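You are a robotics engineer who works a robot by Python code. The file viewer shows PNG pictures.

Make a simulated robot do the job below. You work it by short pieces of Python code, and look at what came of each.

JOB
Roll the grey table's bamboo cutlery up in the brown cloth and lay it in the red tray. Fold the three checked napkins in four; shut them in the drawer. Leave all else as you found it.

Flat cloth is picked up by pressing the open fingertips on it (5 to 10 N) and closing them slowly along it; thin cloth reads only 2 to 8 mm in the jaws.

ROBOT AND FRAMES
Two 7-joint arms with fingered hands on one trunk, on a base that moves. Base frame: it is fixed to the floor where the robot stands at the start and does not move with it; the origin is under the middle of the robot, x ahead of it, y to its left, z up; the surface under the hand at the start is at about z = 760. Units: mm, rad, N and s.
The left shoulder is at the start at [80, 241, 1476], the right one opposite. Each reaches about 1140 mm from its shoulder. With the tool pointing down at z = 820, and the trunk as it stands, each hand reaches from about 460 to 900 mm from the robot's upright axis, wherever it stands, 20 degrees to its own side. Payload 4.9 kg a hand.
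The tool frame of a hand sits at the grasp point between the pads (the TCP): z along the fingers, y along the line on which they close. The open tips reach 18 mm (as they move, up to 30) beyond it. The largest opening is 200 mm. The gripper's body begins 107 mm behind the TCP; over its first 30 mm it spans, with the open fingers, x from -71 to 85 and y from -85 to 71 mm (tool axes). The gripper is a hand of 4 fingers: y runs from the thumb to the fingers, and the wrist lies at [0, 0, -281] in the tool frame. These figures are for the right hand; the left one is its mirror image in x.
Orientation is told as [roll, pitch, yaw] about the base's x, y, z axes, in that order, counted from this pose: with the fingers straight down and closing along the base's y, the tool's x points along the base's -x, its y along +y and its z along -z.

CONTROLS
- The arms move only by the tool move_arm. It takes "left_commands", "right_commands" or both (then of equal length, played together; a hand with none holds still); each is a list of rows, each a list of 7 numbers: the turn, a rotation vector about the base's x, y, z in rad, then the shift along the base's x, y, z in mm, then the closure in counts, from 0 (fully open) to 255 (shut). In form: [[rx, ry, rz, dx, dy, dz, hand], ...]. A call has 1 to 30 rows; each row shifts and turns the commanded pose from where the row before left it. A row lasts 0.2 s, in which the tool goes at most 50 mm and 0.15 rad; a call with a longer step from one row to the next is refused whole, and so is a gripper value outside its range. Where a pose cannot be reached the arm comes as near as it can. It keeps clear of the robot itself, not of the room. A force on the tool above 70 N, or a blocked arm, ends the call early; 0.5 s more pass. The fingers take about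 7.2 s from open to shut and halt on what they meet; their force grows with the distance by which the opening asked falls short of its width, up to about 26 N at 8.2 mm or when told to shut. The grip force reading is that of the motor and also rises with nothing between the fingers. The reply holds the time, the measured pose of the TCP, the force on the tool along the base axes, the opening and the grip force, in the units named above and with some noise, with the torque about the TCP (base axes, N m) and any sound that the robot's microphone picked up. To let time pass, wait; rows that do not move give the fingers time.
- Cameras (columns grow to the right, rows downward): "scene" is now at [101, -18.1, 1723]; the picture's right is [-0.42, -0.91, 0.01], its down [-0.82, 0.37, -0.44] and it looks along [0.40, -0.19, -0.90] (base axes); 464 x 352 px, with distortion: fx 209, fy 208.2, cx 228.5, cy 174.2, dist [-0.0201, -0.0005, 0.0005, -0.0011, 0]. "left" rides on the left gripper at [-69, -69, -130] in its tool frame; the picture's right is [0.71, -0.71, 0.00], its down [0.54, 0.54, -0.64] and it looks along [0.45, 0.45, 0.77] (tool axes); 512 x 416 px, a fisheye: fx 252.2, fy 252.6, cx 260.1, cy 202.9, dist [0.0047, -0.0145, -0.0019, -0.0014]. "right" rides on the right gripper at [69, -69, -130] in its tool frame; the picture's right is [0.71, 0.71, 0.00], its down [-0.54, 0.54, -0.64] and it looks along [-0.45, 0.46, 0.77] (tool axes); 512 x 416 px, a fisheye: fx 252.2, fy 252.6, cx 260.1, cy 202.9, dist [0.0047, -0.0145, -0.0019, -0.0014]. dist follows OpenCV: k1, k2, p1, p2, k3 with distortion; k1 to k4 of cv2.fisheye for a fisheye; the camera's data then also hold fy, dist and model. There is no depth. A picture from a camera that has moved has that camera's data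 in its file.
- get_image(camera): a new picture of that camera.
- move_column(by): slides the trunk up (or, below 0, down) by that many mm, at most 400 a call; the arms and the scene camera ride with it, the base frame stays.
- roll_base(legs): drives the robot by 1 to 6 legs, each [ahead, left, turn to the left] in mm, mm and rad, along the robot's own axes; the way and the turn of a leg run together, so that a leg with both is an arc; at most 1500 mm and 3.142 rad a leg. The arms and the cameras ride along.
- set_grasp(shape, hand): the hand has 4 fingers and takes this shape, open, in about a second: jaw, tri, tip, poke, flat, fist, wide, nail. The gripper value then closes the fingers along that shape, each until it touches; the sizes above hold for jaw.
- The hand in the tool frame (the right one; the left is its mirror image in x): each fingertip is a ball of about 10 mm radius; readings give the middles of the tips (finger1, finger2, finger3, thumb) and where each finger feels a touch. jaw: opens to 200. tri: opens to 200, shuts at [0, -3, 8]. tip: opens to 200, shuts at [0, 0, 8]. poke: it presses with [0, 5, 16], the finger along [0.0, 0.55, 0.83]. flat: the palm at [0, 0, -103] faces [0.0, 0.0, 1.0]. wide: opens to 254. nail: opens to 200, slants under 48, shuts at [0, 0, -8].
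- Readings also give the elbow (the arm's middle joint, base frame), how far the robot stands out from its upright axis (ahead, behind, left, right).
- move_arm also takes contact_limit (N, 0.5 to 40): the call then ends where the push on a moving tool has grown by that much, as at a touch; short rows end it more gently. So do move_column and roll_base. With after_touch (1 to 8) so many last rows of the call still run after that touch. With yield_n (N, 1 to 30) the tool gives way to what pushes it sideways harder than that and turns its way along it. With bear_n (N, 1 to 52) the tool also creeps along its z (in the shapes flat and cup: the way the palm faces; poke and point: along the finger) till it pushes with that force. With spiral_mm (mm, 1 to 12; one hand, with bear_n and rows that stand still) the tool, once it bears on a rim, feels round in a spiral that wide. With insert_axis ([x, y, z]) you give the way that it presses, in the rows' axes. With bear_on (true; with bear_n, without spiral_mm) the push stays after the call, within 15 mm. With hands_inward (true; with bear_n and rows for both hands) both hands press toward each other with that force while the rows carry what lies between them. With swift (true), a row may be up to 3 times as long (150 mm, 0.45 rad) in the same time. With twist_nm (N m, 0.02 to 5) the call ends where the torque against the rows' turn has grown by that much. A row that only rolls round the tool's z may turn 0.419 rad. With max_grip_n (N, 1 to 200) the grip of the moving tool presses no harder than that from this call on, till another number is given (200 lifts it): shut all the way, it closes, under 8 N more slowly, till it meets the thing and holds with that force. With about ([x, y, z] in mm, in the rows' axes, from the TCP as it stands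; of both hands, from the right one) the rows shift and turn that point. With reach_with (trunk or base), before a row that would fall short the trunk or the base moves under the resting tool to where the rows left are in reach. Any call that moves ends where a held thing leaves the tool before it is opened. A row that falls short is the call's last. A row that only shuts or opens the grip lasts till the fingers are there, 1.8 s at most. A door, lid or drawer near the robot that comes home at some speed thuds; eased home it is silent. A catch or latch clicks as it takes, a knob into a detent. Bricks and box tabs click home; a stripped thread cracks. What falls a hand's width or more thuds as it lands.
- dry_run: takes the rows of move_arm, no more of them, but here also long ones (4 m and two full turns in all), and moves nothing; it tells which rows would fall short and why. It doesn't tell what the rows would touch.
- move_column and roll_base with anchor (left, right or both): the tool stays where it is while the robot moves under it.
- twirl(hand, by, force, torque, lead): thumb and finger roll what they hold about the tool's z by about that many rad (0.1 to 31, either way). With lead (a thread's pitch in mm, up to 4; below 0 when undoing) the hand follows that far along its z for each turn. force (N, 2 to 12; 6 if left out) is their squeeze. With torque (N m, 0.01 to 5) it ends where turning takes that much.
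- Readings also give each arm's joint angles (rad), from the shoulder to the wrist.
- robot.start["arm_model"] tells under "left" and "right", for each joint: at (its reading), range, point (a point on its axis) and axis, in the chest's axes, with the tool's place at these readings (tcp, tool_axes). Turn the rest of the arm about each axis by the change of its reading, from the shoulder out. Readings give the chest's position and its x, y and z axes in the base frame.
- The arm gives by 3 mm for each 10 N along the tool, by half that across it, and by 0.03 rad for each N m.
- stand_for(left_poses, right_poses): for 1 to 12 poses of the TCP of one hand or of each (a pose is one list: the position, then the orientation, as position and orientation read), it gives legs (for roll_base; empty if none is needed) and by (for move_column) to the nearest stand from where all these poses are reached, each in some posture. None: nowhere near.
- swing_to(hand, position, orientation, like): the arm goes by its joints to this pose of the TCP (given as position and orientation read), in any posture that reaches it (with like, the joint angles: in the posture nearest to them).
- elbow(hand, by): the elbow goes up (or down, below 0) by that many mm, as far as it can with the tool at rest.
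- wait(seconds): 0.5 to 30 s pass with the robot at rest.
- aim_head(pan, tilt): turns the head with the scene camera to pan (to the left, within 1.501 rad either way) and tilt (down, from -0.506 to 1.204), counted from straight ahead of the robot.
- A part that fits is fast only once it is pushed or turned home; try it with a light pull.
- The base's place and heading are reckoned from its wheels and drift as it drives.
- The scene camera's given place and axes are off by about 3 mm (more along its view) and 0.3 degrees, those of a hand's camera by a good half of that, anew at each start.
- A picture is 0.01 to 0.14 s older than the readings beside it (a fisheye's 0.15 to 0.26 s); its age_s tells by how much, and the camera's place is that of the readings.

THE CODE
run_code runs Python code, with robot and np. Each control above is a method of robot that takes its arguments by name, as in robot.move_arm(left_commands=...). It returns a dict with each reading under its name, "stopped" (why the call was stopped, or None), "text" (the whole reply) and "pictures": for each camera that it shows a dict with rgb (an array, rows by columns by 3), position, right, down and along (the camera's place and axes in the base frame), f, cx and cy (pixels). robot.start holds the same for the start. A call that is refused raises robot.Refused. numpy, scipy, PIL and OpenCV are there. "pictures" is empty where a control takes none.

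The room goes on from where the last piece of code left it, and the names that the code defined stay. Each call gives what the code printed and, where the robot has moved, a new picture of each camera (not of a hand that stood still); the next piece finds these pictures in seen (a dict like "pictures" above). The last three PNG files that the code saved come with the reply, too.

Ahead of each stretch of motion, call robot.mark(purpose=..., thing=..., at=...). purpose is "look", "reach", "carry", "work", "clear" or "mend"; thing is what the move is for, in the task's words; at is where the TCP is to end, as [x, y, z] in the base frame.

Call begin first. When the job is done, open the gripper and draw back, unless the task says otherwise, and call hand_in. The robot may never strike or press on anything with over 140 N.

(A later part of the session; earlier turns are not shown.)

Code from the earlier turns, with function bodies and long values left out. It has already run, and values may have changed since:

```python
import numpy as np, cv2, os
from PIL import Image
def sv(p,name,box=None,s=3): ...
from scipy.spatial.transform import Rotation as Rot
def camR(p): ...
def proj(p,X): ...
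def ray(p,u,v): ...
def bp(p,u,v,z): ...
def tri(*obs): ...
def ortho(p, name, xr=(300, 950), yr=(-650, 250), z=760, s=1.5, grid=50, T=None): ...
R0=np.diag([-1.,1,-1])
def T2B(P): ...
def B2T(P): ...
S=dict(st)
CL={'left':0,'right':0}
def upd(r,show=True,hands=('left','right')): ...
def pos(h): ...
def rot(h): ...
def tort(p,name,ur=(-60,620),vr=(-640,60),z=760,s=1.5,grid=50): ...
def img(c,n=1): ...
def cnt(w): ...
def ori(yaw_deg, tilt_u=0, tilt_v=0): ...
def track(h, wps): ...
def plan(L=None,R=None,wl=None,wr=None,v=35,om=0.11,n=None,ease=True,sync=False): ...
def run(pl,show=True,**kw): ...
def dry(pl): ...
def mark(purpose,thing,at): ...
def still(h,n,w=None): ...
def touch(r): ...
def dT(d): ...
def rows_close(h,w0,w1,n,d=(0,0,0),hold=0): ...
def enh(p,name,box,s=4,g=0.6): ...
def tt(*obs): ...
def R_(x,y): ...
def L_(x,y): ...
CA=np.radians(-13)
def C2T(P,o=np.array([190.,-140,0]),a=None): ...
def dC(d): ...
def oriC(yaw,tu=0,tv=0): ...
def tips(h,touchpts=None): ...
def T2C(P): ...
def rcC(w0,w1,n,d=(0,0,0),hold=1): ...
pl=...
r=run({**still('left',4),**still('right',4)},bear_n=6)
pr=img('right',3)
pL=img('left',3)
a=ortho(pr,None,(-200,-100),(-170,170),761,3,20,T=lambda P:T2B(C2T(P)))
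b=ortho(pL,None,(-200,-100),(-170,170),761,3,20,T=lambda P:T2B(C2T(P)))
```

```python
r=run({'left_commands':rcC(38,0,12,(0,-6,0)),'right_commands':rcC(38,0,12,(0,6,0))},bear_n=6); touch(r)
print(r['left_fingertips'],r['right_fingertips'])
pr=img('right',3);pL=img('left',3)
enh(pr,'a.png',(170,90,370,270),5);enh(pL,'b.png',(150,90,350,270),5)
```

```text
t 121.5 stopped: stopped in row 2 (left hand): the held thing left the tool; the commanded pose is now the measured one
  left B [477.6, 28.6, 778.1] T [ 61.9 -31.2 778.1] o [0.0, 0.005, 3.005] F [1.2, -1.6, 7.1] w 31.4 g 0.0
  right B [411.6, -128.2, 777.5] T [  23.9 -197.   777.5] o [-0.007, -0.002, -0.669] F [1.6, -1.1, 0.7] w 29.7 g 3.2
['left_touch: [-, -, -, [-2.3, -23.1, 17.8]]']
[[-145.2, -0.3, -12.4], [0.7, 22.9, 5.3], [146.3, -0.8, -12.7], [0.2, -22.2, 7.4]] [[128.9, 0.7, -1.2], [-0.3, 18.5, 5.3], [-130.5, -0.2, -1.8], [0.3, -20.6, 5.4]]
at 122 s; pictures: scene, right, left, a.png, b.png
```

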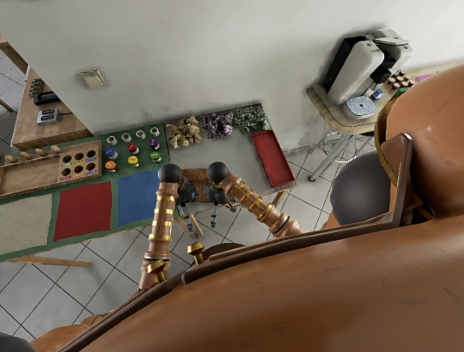

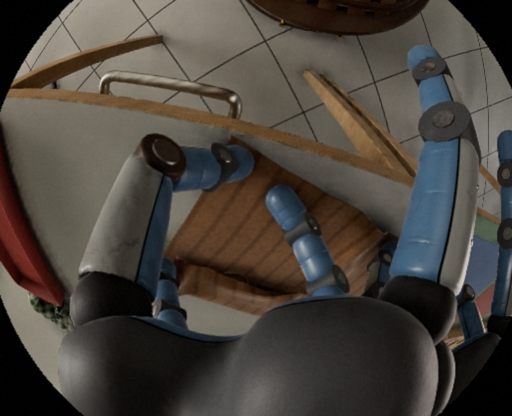

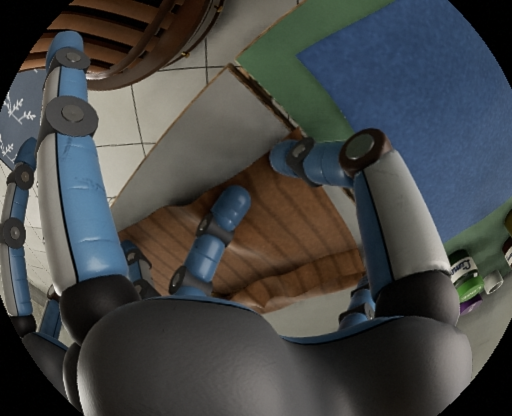

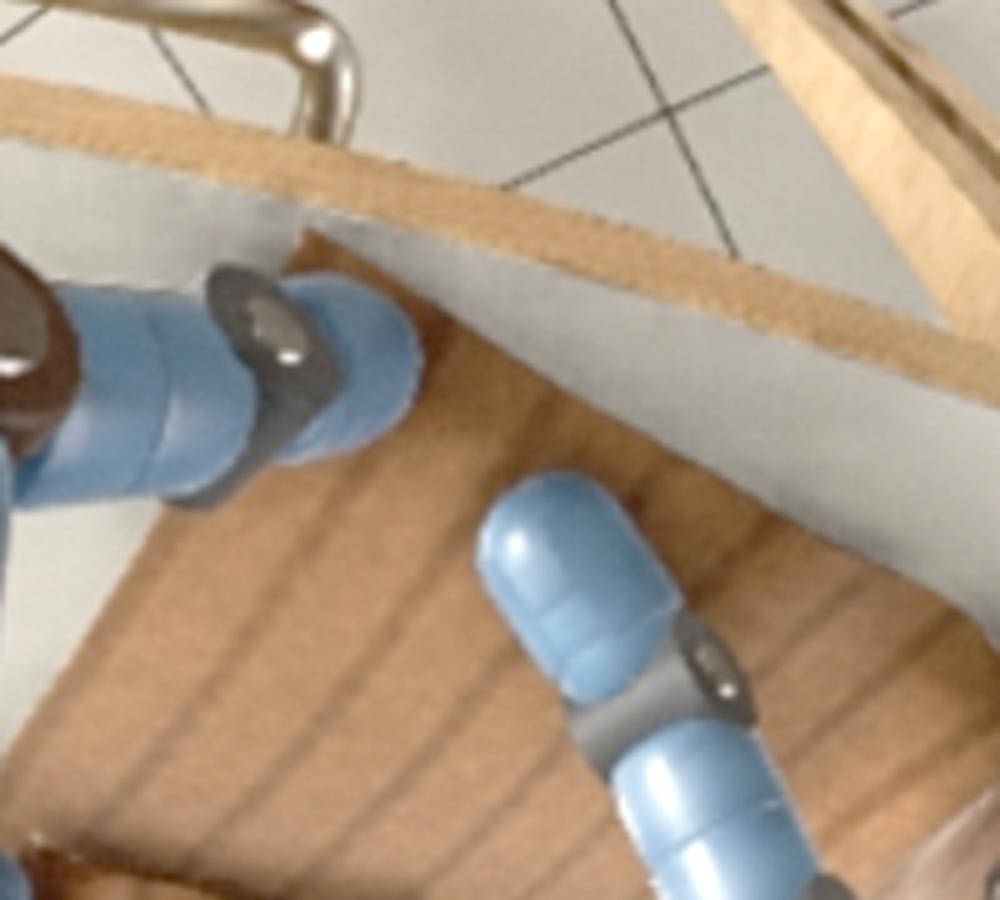

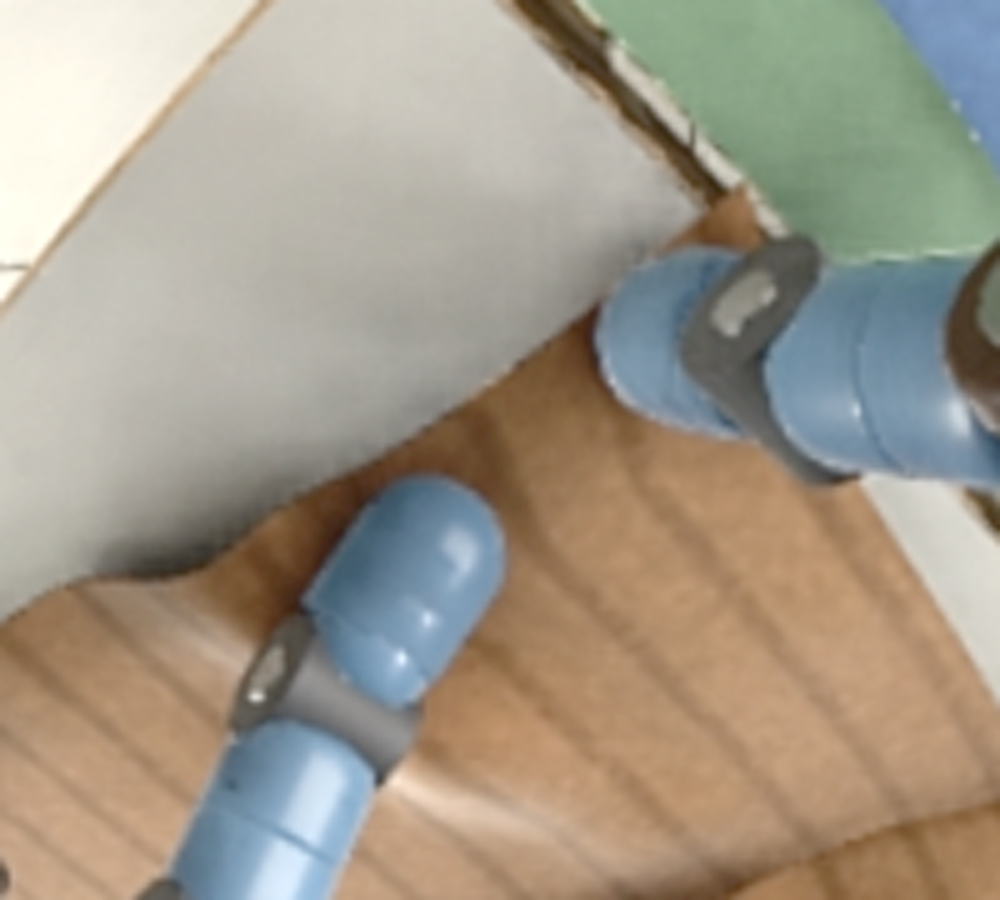

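```python
mark('mend','brown cloth: slide its edge over the table edge',(34,-238,780))
r=run({'left_commands':[[0,0,0,0,0,4,cnt(36)]]*2,'right_commands':[[0,0,0,0,0,4,cnt(36)]]*2})
r=run(plan(L=[(C2T((-145,78,803)),None),(C2T((-112,76,803)),None),(C2T((-105,76,782)),None)],R=[(C2T((-145,-92,803)),None),(C2T((-112,-91,803)),None),(C2T((-105,-91,782)),None)],wl=34,wr=34,v=14,sync=True))
r=run({**still('left',4),**still('right',4)},bear_n=4); touch(r)
pr=img('right',3);pL=img('left',3)
a=ortho(pr,None,(-200,50),(-170,170),761,2.2,20,T=lambda P:T2B(C2T(P)))
b=ortho(pL,None,(-200,50),(-170,170),761,2.2,20,T=lambda P:T2B(C2T(P)))
Image.fromarray(np.hstack([a,b])).save('a.png')
```

```text
t 122.7 stopped: None
  left B [477.5, 30.2, 783.0] T [ 61.5 -29.7 783. ] o [0.0, 0.002, 3.007] F [2.3, 1.0, -1.1] w 38.9 g 5.0
  right B [411.8, -127.4, 785.1] T [  23.9 -196.2  785.1] o [-0.007, -0.002, -0.669] F [1.1, -1.5, -0.3] w 35.0 g 0.1
t 124.8 stopped: None
  left B [517.5, 9.9, 781.7] T [104.4 -42.8 781.7] o [0.0, 0.002, 3.007] F [2.7, 0.4, -0.6] w 33.0 g 0.1
  right B [453.6, -143.9, 781.6] T [  67.9 -205.3  781.6] o [-0.007, 0.0, -0.669] F [0.6, -0.2, -1.6] w 33.7 g 0.1
t 126.1 stopped: None
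  left B [517.9, 9.8, 779.3] T [104.8 -42.8 779.3] o [-0.002, 0.003, 3.007] F [0.8, 2.4, 3.3] w 34.0 g 0.1
  right B [453.2, -143.8, 779.3] T [  67.5 -205.2  779.3] o [-0.007, -0.002, -0.669] F [0.2, -1.3, 6.0] w 34.6 g 0.0
['left_touch: [-, -, -, [-3.1, -28.8, 18.4]]']
at 126 s; pictures: scene, right, left, a.png
```

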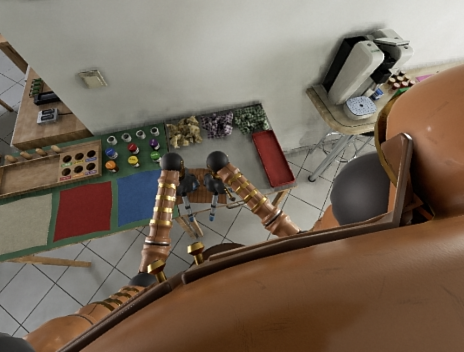

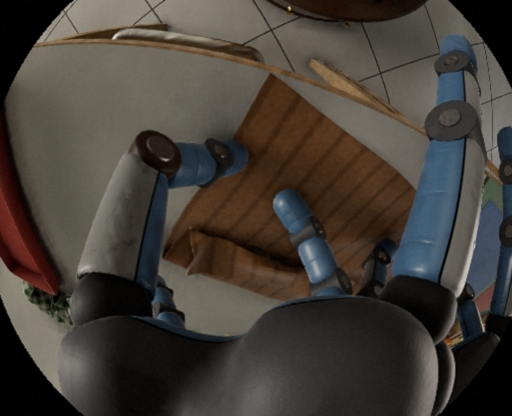

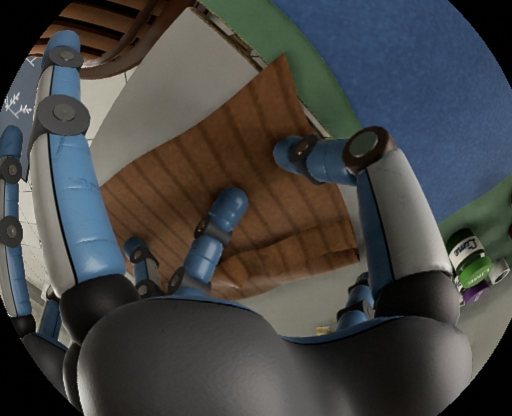

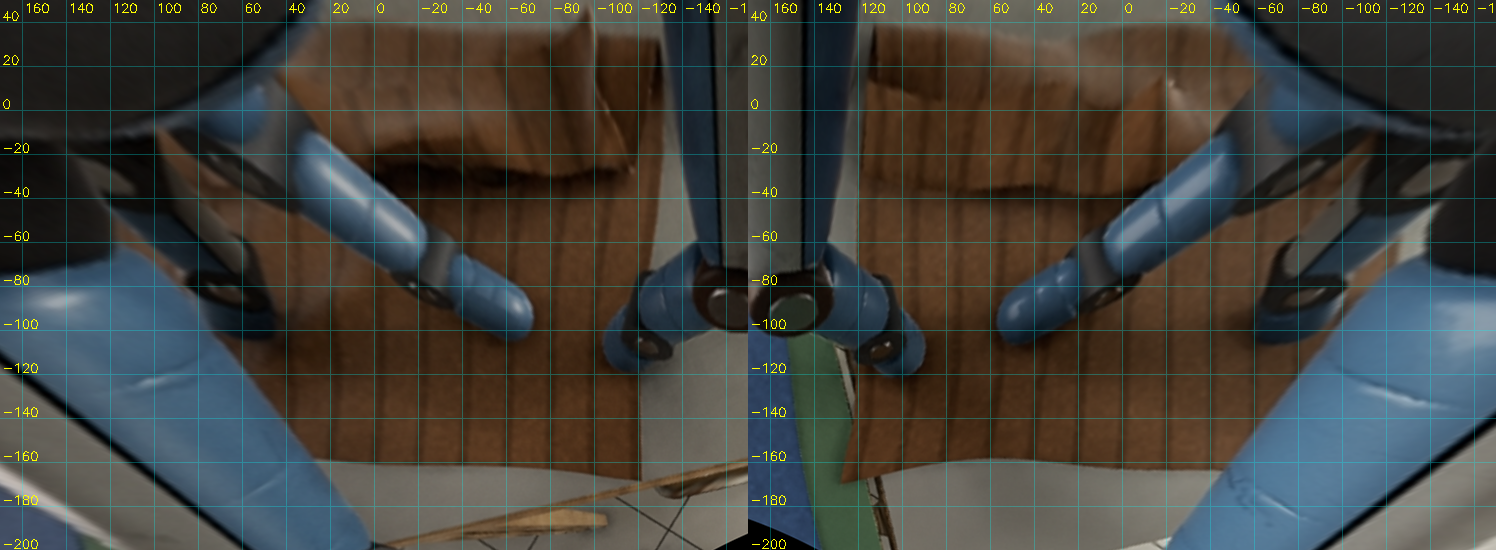

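```python
pl=plan(L=[((35,-76,779.3),ori(-165))],R=[((35,-244,779.3),ori(-15))],v=8,om=0.03,sync=True)
dry(pl); r=run(pl,bear_n=4); touch(r)
pr=img('right',3);pL=img('left',3)
a=tort(pr,None,(-80,220),(-320,20),761,2.2,20)
b=tort(pL,None,(-80,220),(-320,20),761,2.2,20)
Image.fromarray(np.hstack([a,b])).save('a.png')
```

```text
dry: 12 every row is in reach
left fingertips at the last pose, as now bent (base frame): [[298.0, -23.0, 791.0], [445.0, -36.0, 770.0], [585.0, 2.0, 789.0], [441.0, 17.0, 770.0]]
right fingertips at the last pose, as now bent (base frame): [[282.0, -115.0, 791.0], [425.0, -153.0, 770.0], [545.0, -237.0, 789.0], [404.0, -200.0, 769.0]]
t 129.0 stopped: None
  left B [444.7, -10.3, 779.7] T [ 36.2 -75.2 779.7] o [0.005, 0.004, -3.047] F [3.9, -1.2, 4.3] w 34.0 g 0.0
  right B [414.7, -176.2, 780.0] T [  35.2 -243.8  780. ] o [0.0, -0.002, -0.436] F [1.4, 0.4, 2.6] w 33.0 g 0.0
['left_touch: [-, -, -, [-1.0, -28.7, 18.9]]']
at 129 s; pictures: scene, right, left, a.png
```

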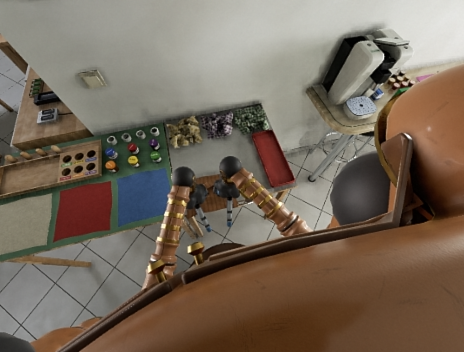

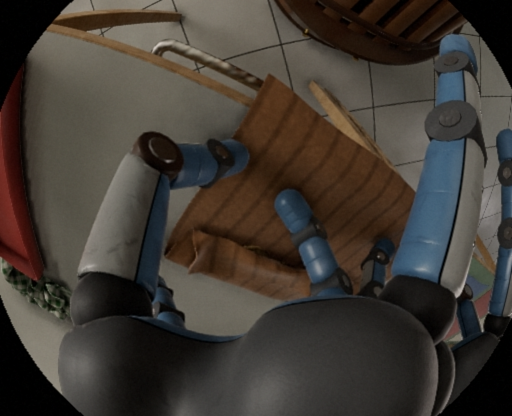

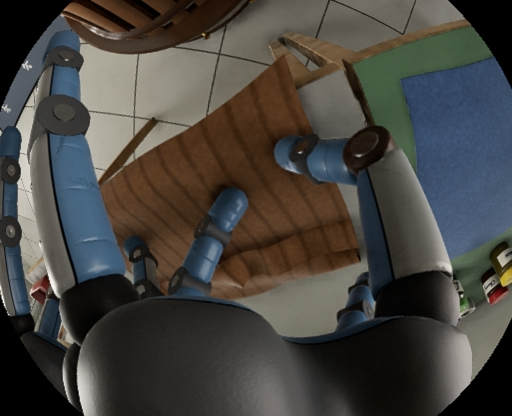

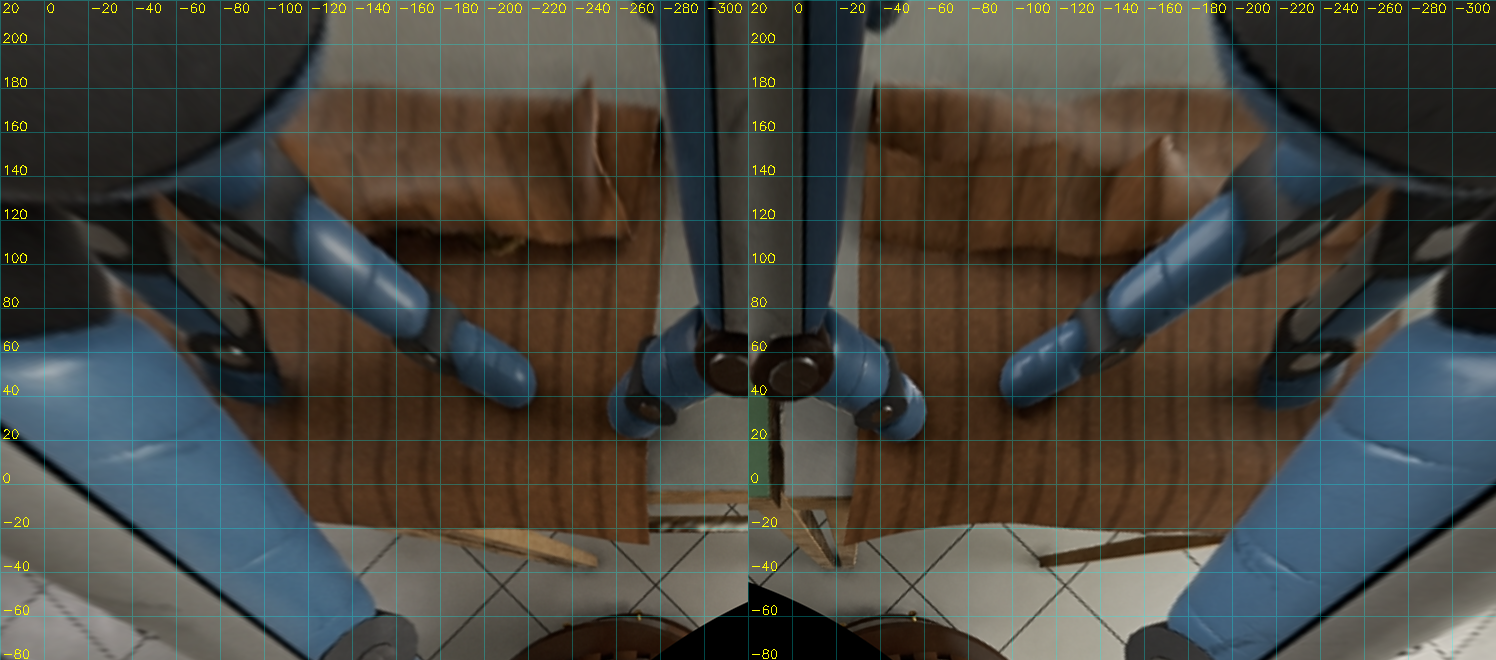

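```python
prH=pr
mark('reach','brown cloth, overhanging near edge',(-90,-254,800))
r=run(plan(L=[((36,-74,810),None),((40,-10,850),ori(-145,12))],R=[((35,-246,810),None),((35,-295,850),ori(-35,12))],v=25,sync=True))
r=upd(robot.roll_base(legs=[[-180,0,0]])); print(r['robot x, y, heading'],r['stands out'])
r=upd(robot.set_grasp(shape='jaw',hand='right'),False); CL['right']=0
r=upd(robot.set_grasp(shape='jaw',hand='left'),False); CL['left']=0
pl=plan(L=[((-70,-44,775),ori(-135,45))],R=[((-70,-256,775),ori(-45,45))],wl=56,wr=56,n=26)
dry(pl)
ps=img('scene',4); tort(ps,'a.png',(-100,620),(-640,60),z=761,s=1.4)
```

```text
t 130.9 stopped: None
  left B [458.3, 53.4, 847.8] T [ 38.6 -10.1 847.8] o [0.117, 0.168, -2.698] F [1.1, -0.2, 0.8] w 33.7 g 0.1
  right B [405.4, -226.6, 849.1] T [  34.7 -295.   849.1] o [0.122, -0.166, -0.792] F [0.9, -1.1, -2.3] w 33.3 g 0.0
t 133.0 stopped: None
  left B [280.3, 51.4, 847.6] T [-136.4  -42.7  847.6] o [0.117, 0.166, -2.703] F [0.3, 0.7, -0.5] w 33.7 g 0.0
  right B [225.8, -228.3, 848.6] T [-141.9 -327.6  848.6] o [0.122, -0.166, -0.796] F [1.6, -0.6, -0.6] w 33.3 g 0.1
[-176.7, -1.3, -0.007] [600.0, 300.0, 340.0, 420.0]
dry: 26 every row is in reach
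left fingertips at the last pose, as now bent (base frame): [[283.0, -29.0, 714.0], [392.0, -47.0, 823.0], [418.0, 105.0, 825.0], [311.0, 124.0, 714.0]]
right fingertips at the last pose, as now bent (base frame): [[273.0, -85.0, 716.0], [380.0, -105.0, 825.0], [354.0, -257.0, 826.0], [246.0, -238.0, 716.0]]
at 135 s; pictures: scene, right, left, a.png
```

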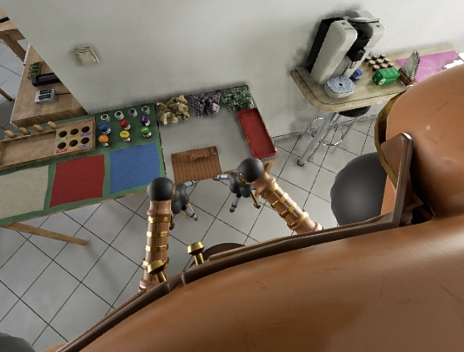

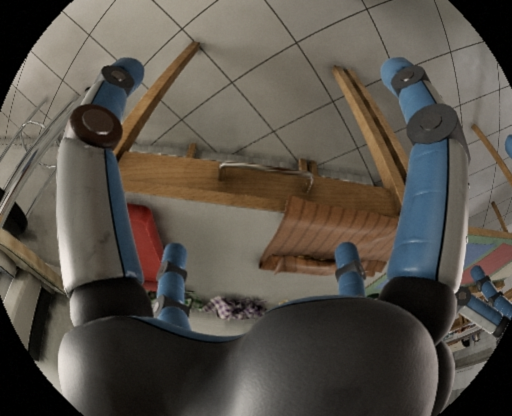

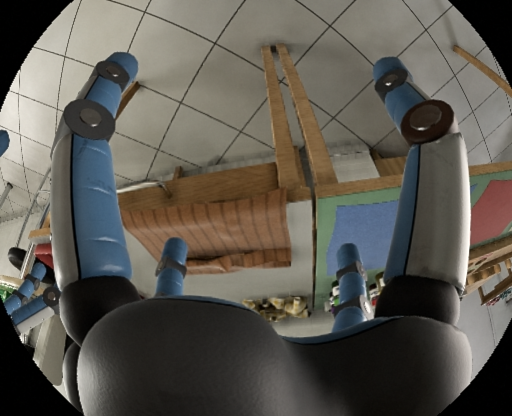

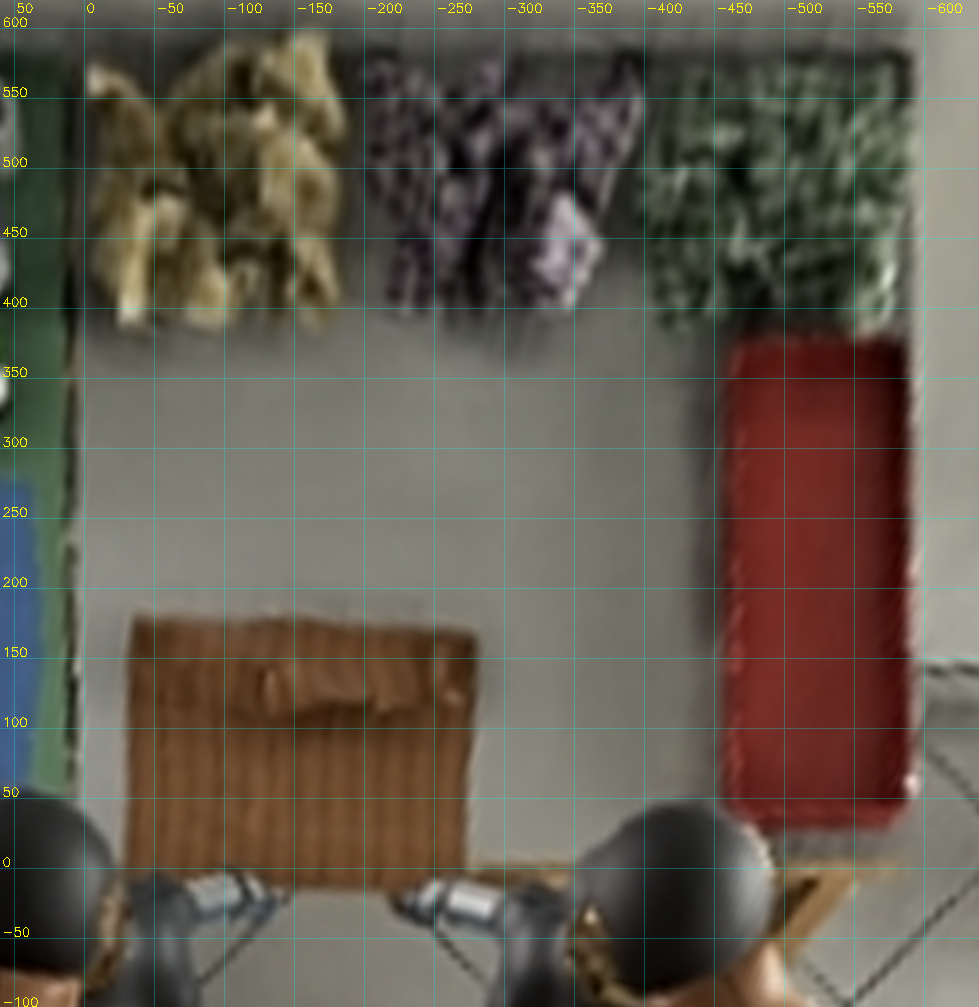

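```python
prD=pr=img('right',6);pLD=pL=img('left',6)
enh(pr,'a.png',(100,130,420,290),4,0.8);enh(pL,'b.png',(100,130,420,290),4,0.8)
def front(p,name,u,vr=(-640,60),zr=(620,800),s=1.8,grid=20):
    f=lambda P: T2B(np.stack([np.full_like(P[...,0],u),P[...,1],P[...,0]],-1))
    return ortho(p,name,zr,vr,0,s,grid,T=f)
Image.fromarray(np.vstack([front(pr,None,-2),front(pL,None,-2)])).save('c.png')
```

```text
at 135 s; pictures: a.png, b.png, c.png
```

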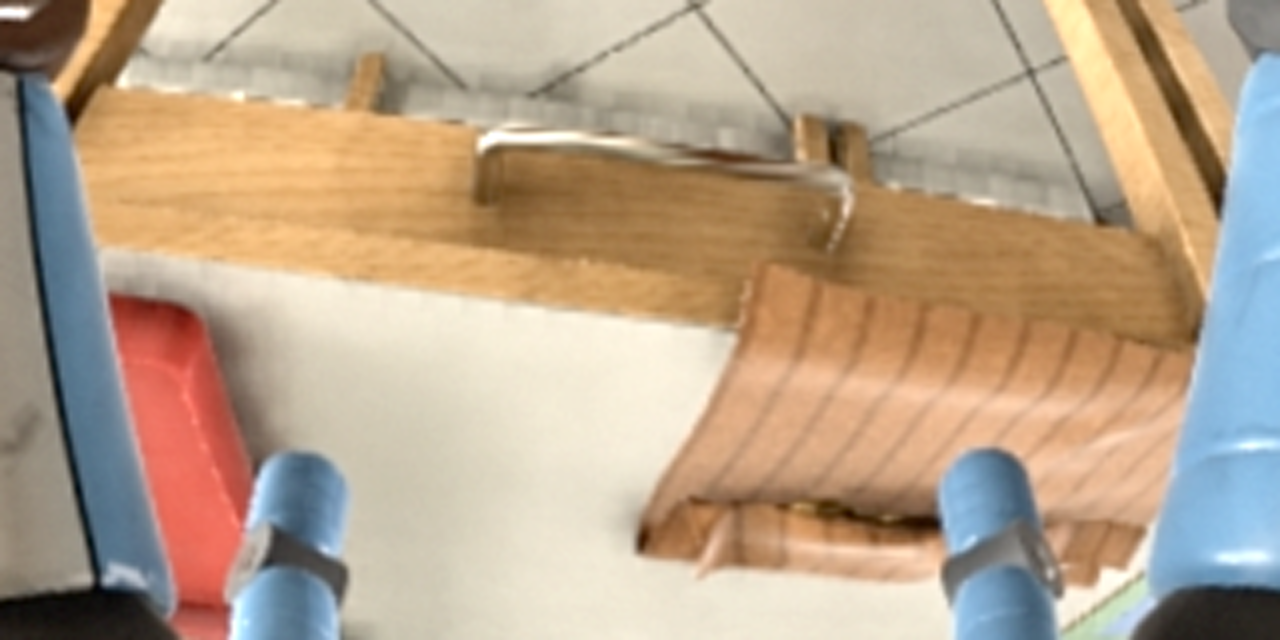

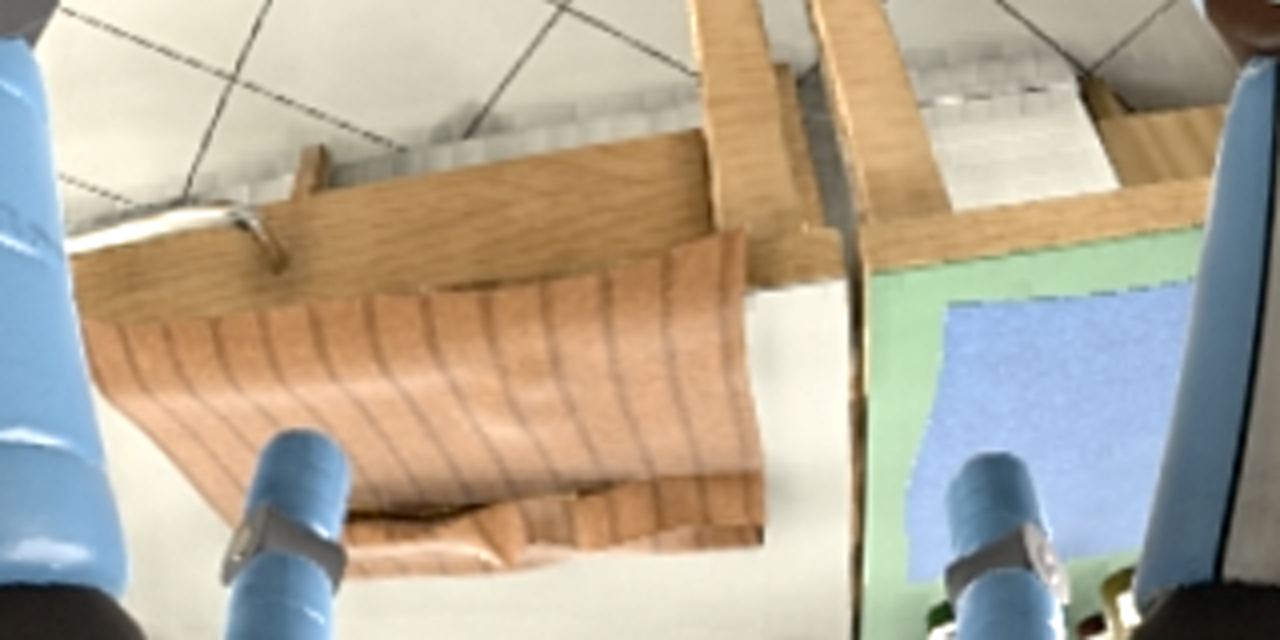

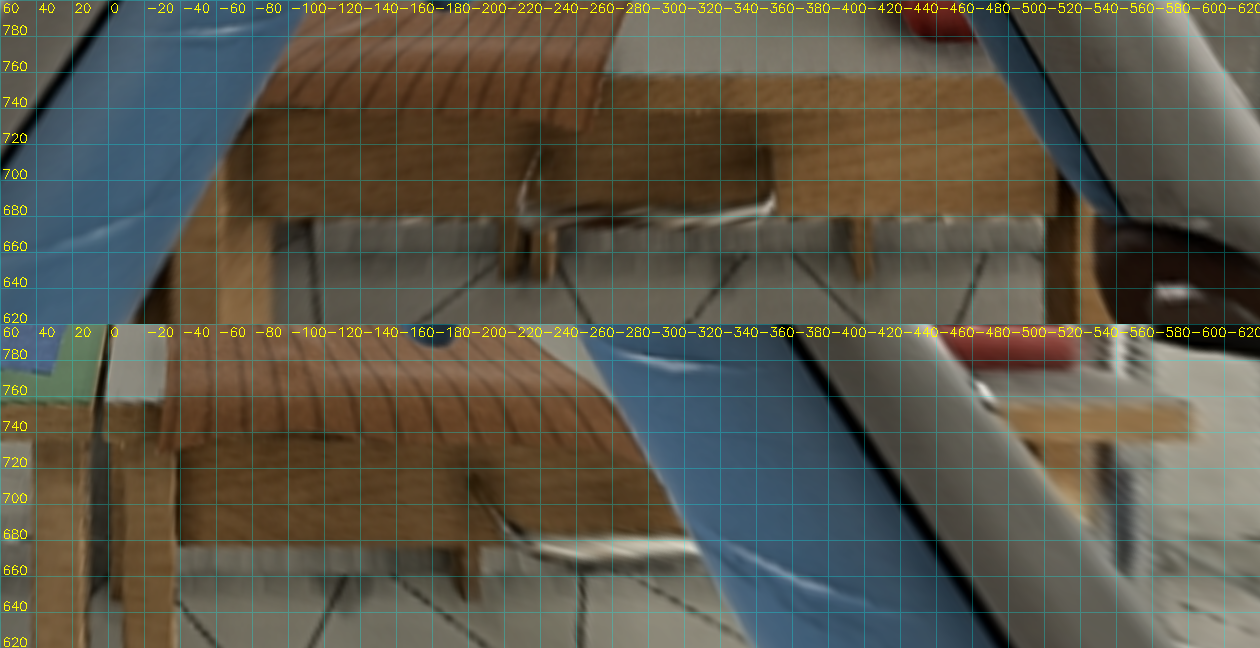

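```python
def R_(x,y): return (pr,100+(x+.5)/4-.5,130+(y+.5)/4-.5)
def L_(x,y): return (pL,100+(x+.5)/4-.5,130+(y+.5)/4-.5)
print(B2T(pr['position']),B2T(pL['position']))
print('handle base',tt(R_(833,248),L_(278,267)),'bend',tt(R_(850,180),L_(240,212)))
Rs=[(822,280),(878,293),(930,303),(980,311),(1028,318),(1075,327),(1120,338),(1163,345)]
Ls=[(88,322),(122,322),(163,322),(210,320),(260,312),(312,303),(368,295),(428,294),(486,290),(548,280)]
for k in (0,1,2):
    print(k,[tt(R_(*a),L_(*b))[0].tolist() for a,b in zip(Rs,Ls[k:])])
print('R corner',tt(R_(765,263),(prH,268,74)))
print('table corner',B2T(bp(*L_(845,280),760)),'edge',B2T(bp(*R_(400,287),760)),B2T(bp(*R_(700,323),760)),B2T(bp(*R_(120,250),760)))
for z in (760,750,740): print(z,B2T(bp(*L_(742,232),z)),B2T(bp(*R_(765,263),z)))
```

```text
[-261.99701363 -345.15188663  955.6       ] [-255.58697217  -24.56297328  955.2       ]
handle base (array([  29.2, -224.8,  685.3]), array([1.3, 1.3])) bend (array([  -3.6, -228. ,  680.5]), array([0.1, 0.1]))
0 [[-36.1, -256.3, 758.6], [-37.2, -238.6, 761.9], [-36.4, -220.9, 763.3], [-34.9, -202.5, 763.3], [-33.8, -183.7, 762.5], [-33.3, -164.6, 762.3], [-32.4, -145.1, 762.7], [-31.1, -125.4, 763.4]]
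1 [[-24.1, -251.9, 749.3], [-23.6, -232.5, 751.6], [-21.7, -213.1, 751.8], [-20.4, -193.3, 750.9], [-19.5, -173.4, 750.0], [-18.4, -152.9, 749.7], [-16.5, -132.0, 750.9], [-16.5, -112.0, 752.1]]
2 [[-8.8, -246.2, 737.6], [-7.1, -225.0, 738.7], [-5.4, -204.1, 737.8], [-4.2, -183.0, 736.8], [-2.6, -161.5, 735.7], [-0.5, -139.4, 736.2], [0.0, -118.0, 738.0], [0.2, -95.9, 737.9]]
R corner (array([ -24.8, -272.2,  747.6]), array([0.9, 0.9]))
table corner [ -5.32314893   1.42197818 760.        ] edge [  -3.71568683 -386.04098579  760.        ] [  -5.34946455 -288.47846234  760.        ] [  -3.22786698 -484.36931948  760.        ]
760 [-34.66524649 -28.27498718 760.        ] [ -38.94906366 -275.73401081  760.        ]
750 [-23.34753513 -28.46515183 750.        ] [ -27.54579424 -272.18503966  750.        ]
740 [-12.02982377 -28.65531647 740.        ] [ -16.14252481 -268.6360685   740.        ]
at 135 s; pictures: none, as the robot has not moved
```

```python
pl=plan(L=[((-110,-40,790),ori(-135,35)),((-45,-46,759.5),ori(-135,45))],R=[((-110,-275,790),ori(-45,35)),((-45,-254,759.5),ori(-45,45))],wl=68,wr=68,n=25)
dry(pl); r=run(pl)
print(tips('left').round(1),tips('right').round(1))
pr=img('right',3);pL=img('left',3)
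enh(pr,'a.png',(130,90,390,290),4,0.8);enh(pL,'b.png',(130,90,390,290),4,0.8)
```

```text
dry: 25 every row is in reach
left fingertips at the last pose, as now bent (base frame): [[307.0, -35.0, 699.0], [416.0, -54.0, 808.0], [442.0, 99.0, 809.0], [335.0, 118.0, 698.0]]
right fingertips at the last pose, as now bent (base frame): [[298.0, -87.0, 699.0], [406.0, -107.0, 809.0], [380.0, -260.0, 809.0], [271.0, -241.0, 699.0]]
t 140.7 stopped: None
  left B [369.5, 32.9, 759.7] T [-45.3 -45.6 759.7] o [0.616, 0.527, -2.356] F [2.3, 0.5, -2.5] w 68.6 g 0.1
  right B [333.2, -172.6, 759.2] T [ -45.7 -254.3  759.2] o [0.613, -0.522, -1.129] F [0.8, -1.0, -0.4] w 67.3 g 0.0
[[-61.3 -76.  731.4]
 [-17.1 -76.7 775.7]
 [-17.  -14.7 775.8]
 [-61.2 -15.4 731.4]] [[ -62.3 -223.3  731.5]
 [ -17.2 -223.1  775.6]
 [ -19.  -284.7  775.4]
 [ -62.  -285.2  731.2]]
at 141 s; pictures: scene, right, left, a.png, b.png
```

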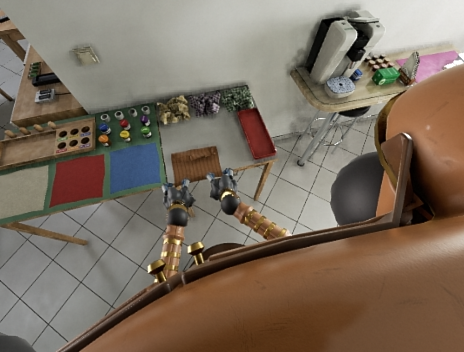

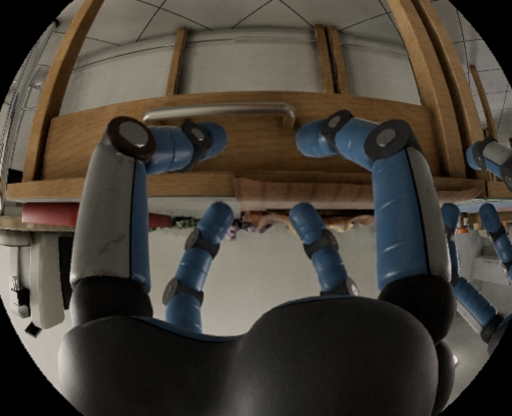

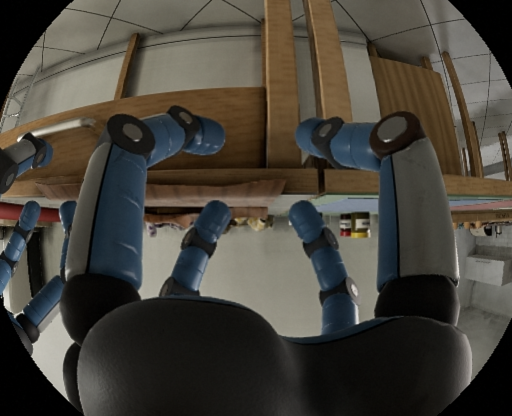

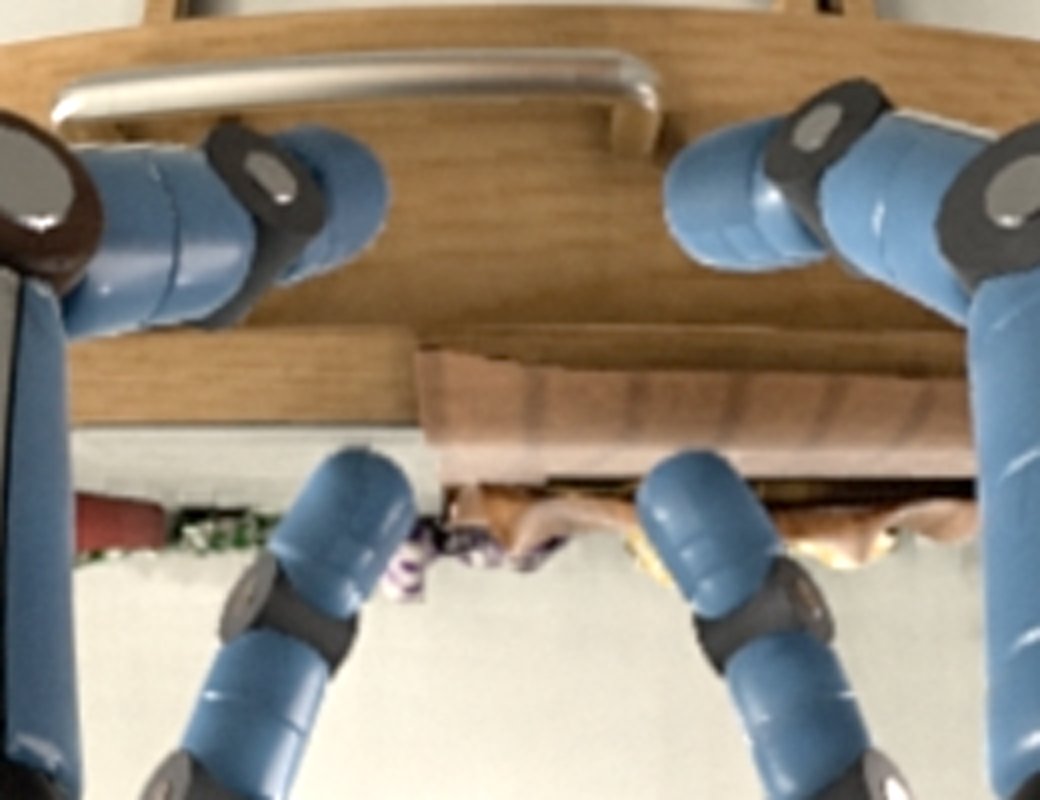

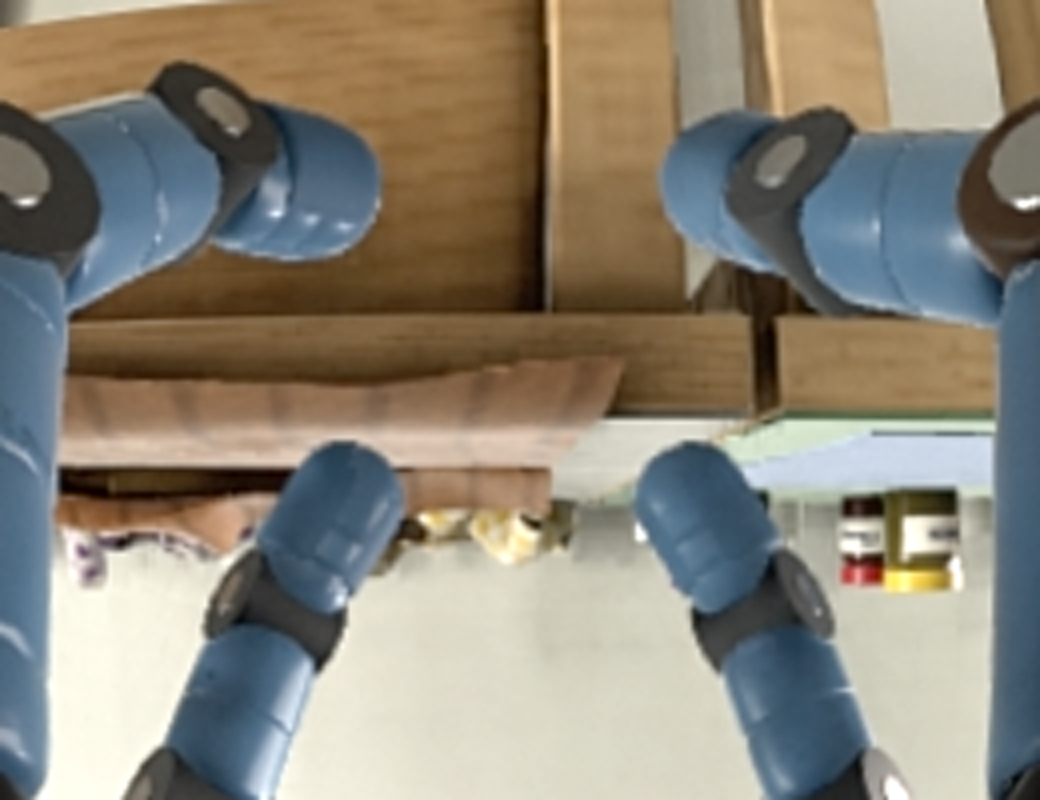

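```python
def seq(pl,wl=None,wr=None):
    # give the rows a closure that runs evenly from wl[0] to wl[1]
    for k,ww in (('left_commands',wl),('right_commands',wr)):
        if ww is not None and k in pl:
            n=len(pl[k]); ws=np.linspace(ww[0],ww[1],n+1)[1:]
            for row,w in zip(pl[k],ws): row[6]=cnt(w)
    return pl
mark('work','brown cloth: grip the near edge',(-15,-254,780))
r=run(plan(L=[((-0.5,-46,759.5),None)],R=[((-0.5,-254,759.5),None)],v=12),contact_limit=8); touch(r)
r=run(seq(plan(L=[((-9.5,-46,786),None)],R=[((-9.5,-254,786),None)],n=9,ease=False),(68,30),(68,30))); touch(r)
pr=img('right',3);pL=img('left',3)
enh(pr,'a.png',(160,90,360,270),5,0.8);enh(pL,'b.png',(160,90,360,270),5,0.8)
```

```text
t 143.1 stopped: None
  left B [413.8, 25.1, 759.4] T [-3.000e-01 -4.560e+01  7.594e+02] o [0.614, 0.527, -2.358] F [3.7, -0.7, -2.2] w 68.6 g 0.0
  right B [378.0, -180.0, 759.5] T [-3.000e-01 -2.538e+02  7.595e+02] o [0.611, -0.522, -1.128] F [0.6, 0.1, -1.8] w 67.3 g 0.0
[]
t 145.3 stopped: None
  left B [404.7, 25.7, 786.4] T [ -9.4 -46.6 786.4] o [0.614, 0.527, -2.358] F [1.0, 2.3, -2.3] w 30.0 g 0.1
  right B [368.9, -177.7, 785.8] T [  -9.7 -253.1  785.8] o [0.613, -0.522, -1.128] F [3.5, 0.1, -2.2] w 33.0 g 14.4
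[]
at 147 s; pictures: scene, right, left, a.png, b.png
```

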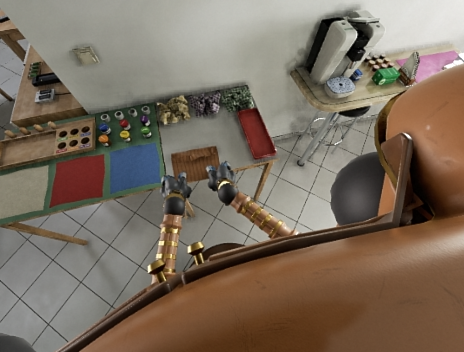

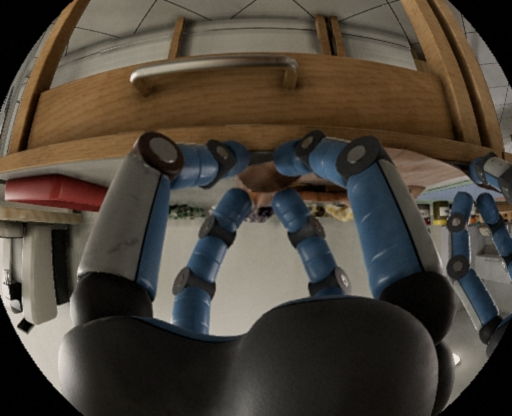

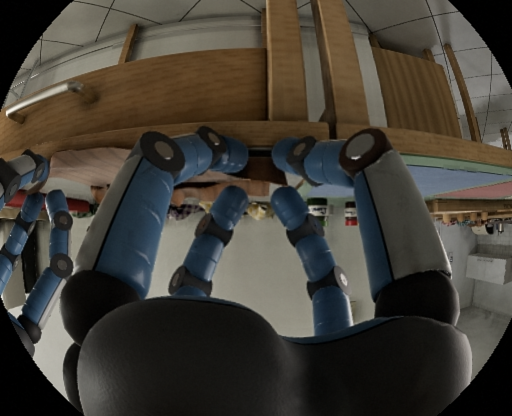

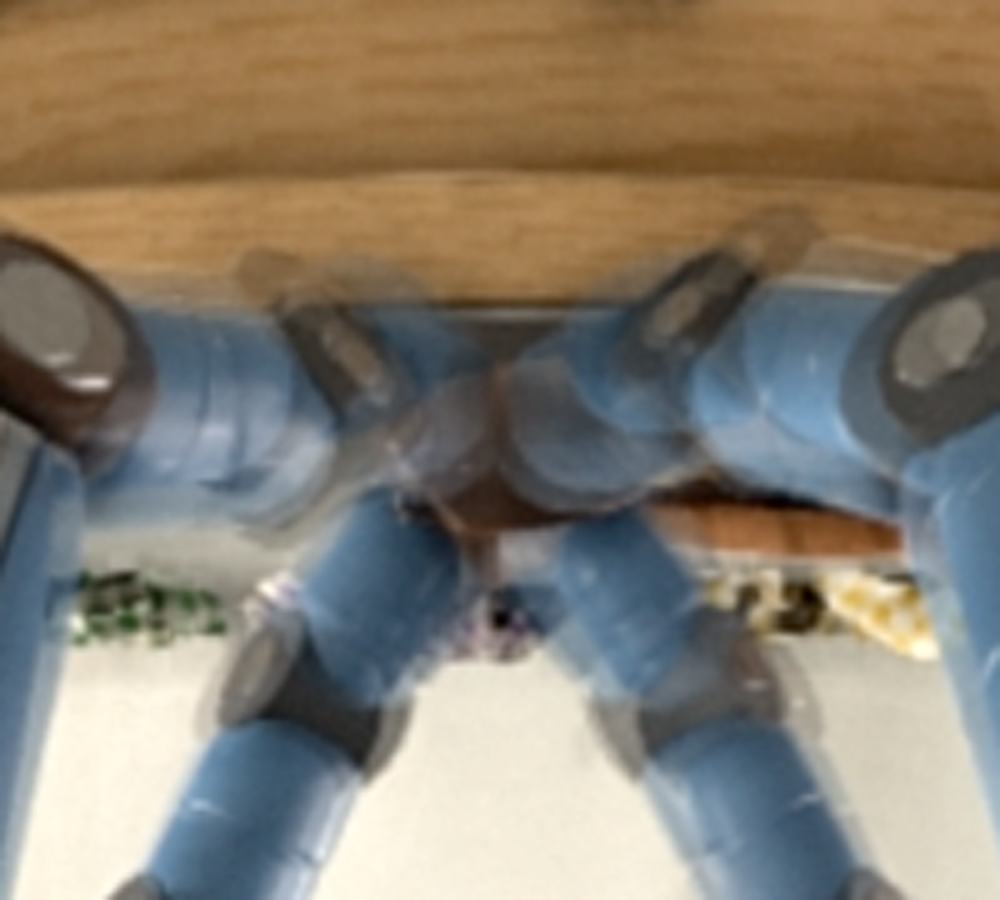

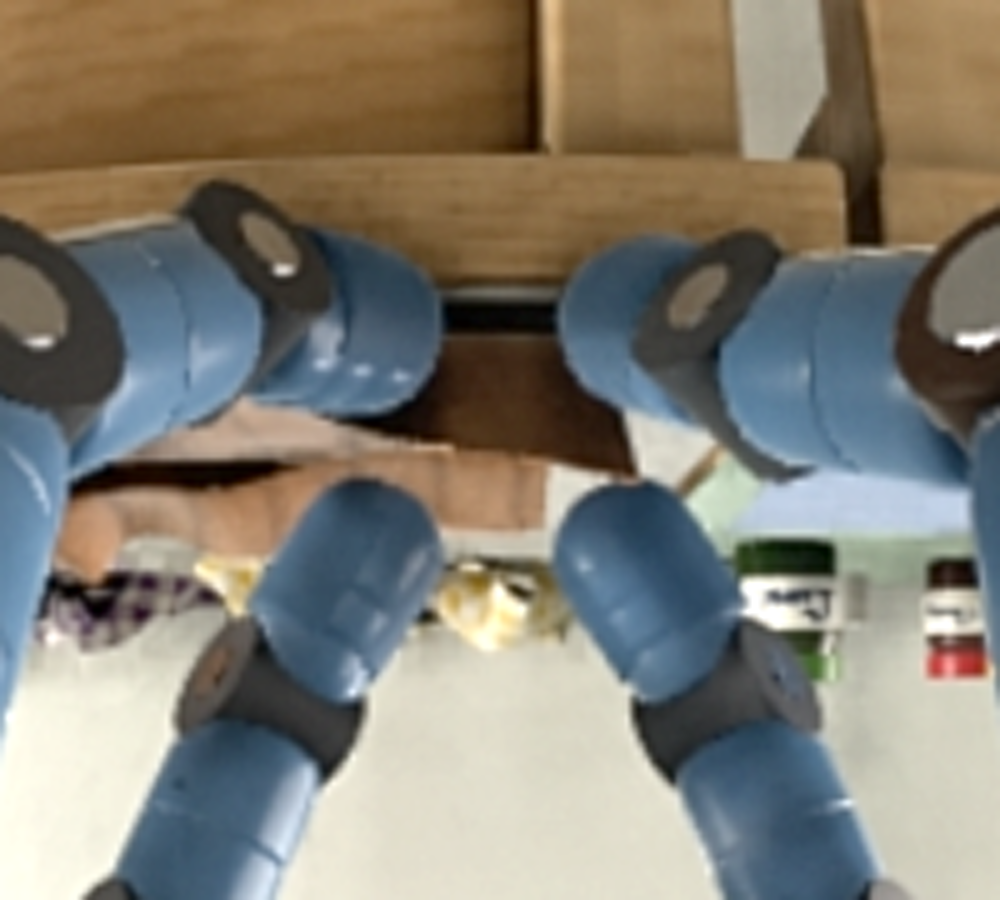

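```python
pr=img('right',2); enh(pr,'a.png',(160,90,360,270),5,0.7)
r=robot.get_image(camera='right'); print([k for k in r.keys()]); print(r['text'][:1500] if 'text' in r else '')
```

```text
['stopped', 'text', 'taken', 'pictures']
taken
at 147 s; pictures: a.png
```

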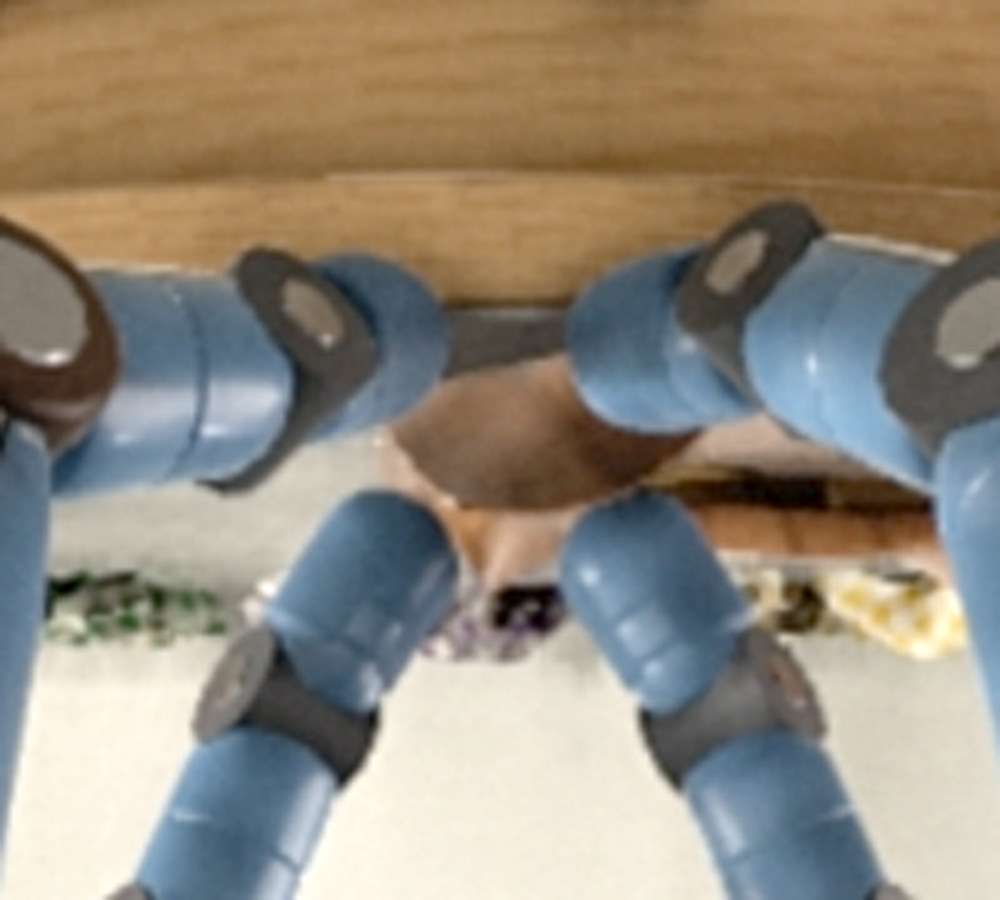

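```python
pl=seq(plan(L=[((-9,-47,783.5),None)],R=[((-10,-253,783.5),None)],n=6,ease=False),(30,0),(30,0))
for k in pl: pl[k]+= [[0,0,0,0,0,0,255]]*2
r=run(pl,max_grip_n=12); touch(r); print(r['left_fingertips'],r['right_fingertips'])
pr=img('right',2);pL=img('left',2)
enh(pr,'a.png',(160,90,360,270),5,0.7);enh(pL,'b.png',(160,90,360,270),5,0.7)
```

```text
t 149.4 stopped: stopped in row 3 (right hand): the held thing left the tool; the commanded pose is now the measured one
  left B [405.5, 25.2, 785.2] T [ -8.5 -47.  785.2] o [0.616, 0.527, -2.356] F [1.2, 1.6, -2.2] w 16.5 g 8.9
  right B [369.2, -178.1, 784.7] T [  -9.3 -253.5  784.7] o [0.613, -0.522, -1.129] F [2.9, 0.4, -1.7] w 15.5 g 0.1
[]
[[-10.8, -1.2, 5.1], [2.1, 11.2, 4.7], [11.9, 0.0, 4.5], [0.3, -12.6, 5.5]] [[17.6, 0.3, 7.2], [0.2, 17.7, 7.2], [-16.9, 0.2, 8.5], [0.0, -16.6, 8.3]]
at 150 s; pictures: scene, right, left, a.png, b.png
```

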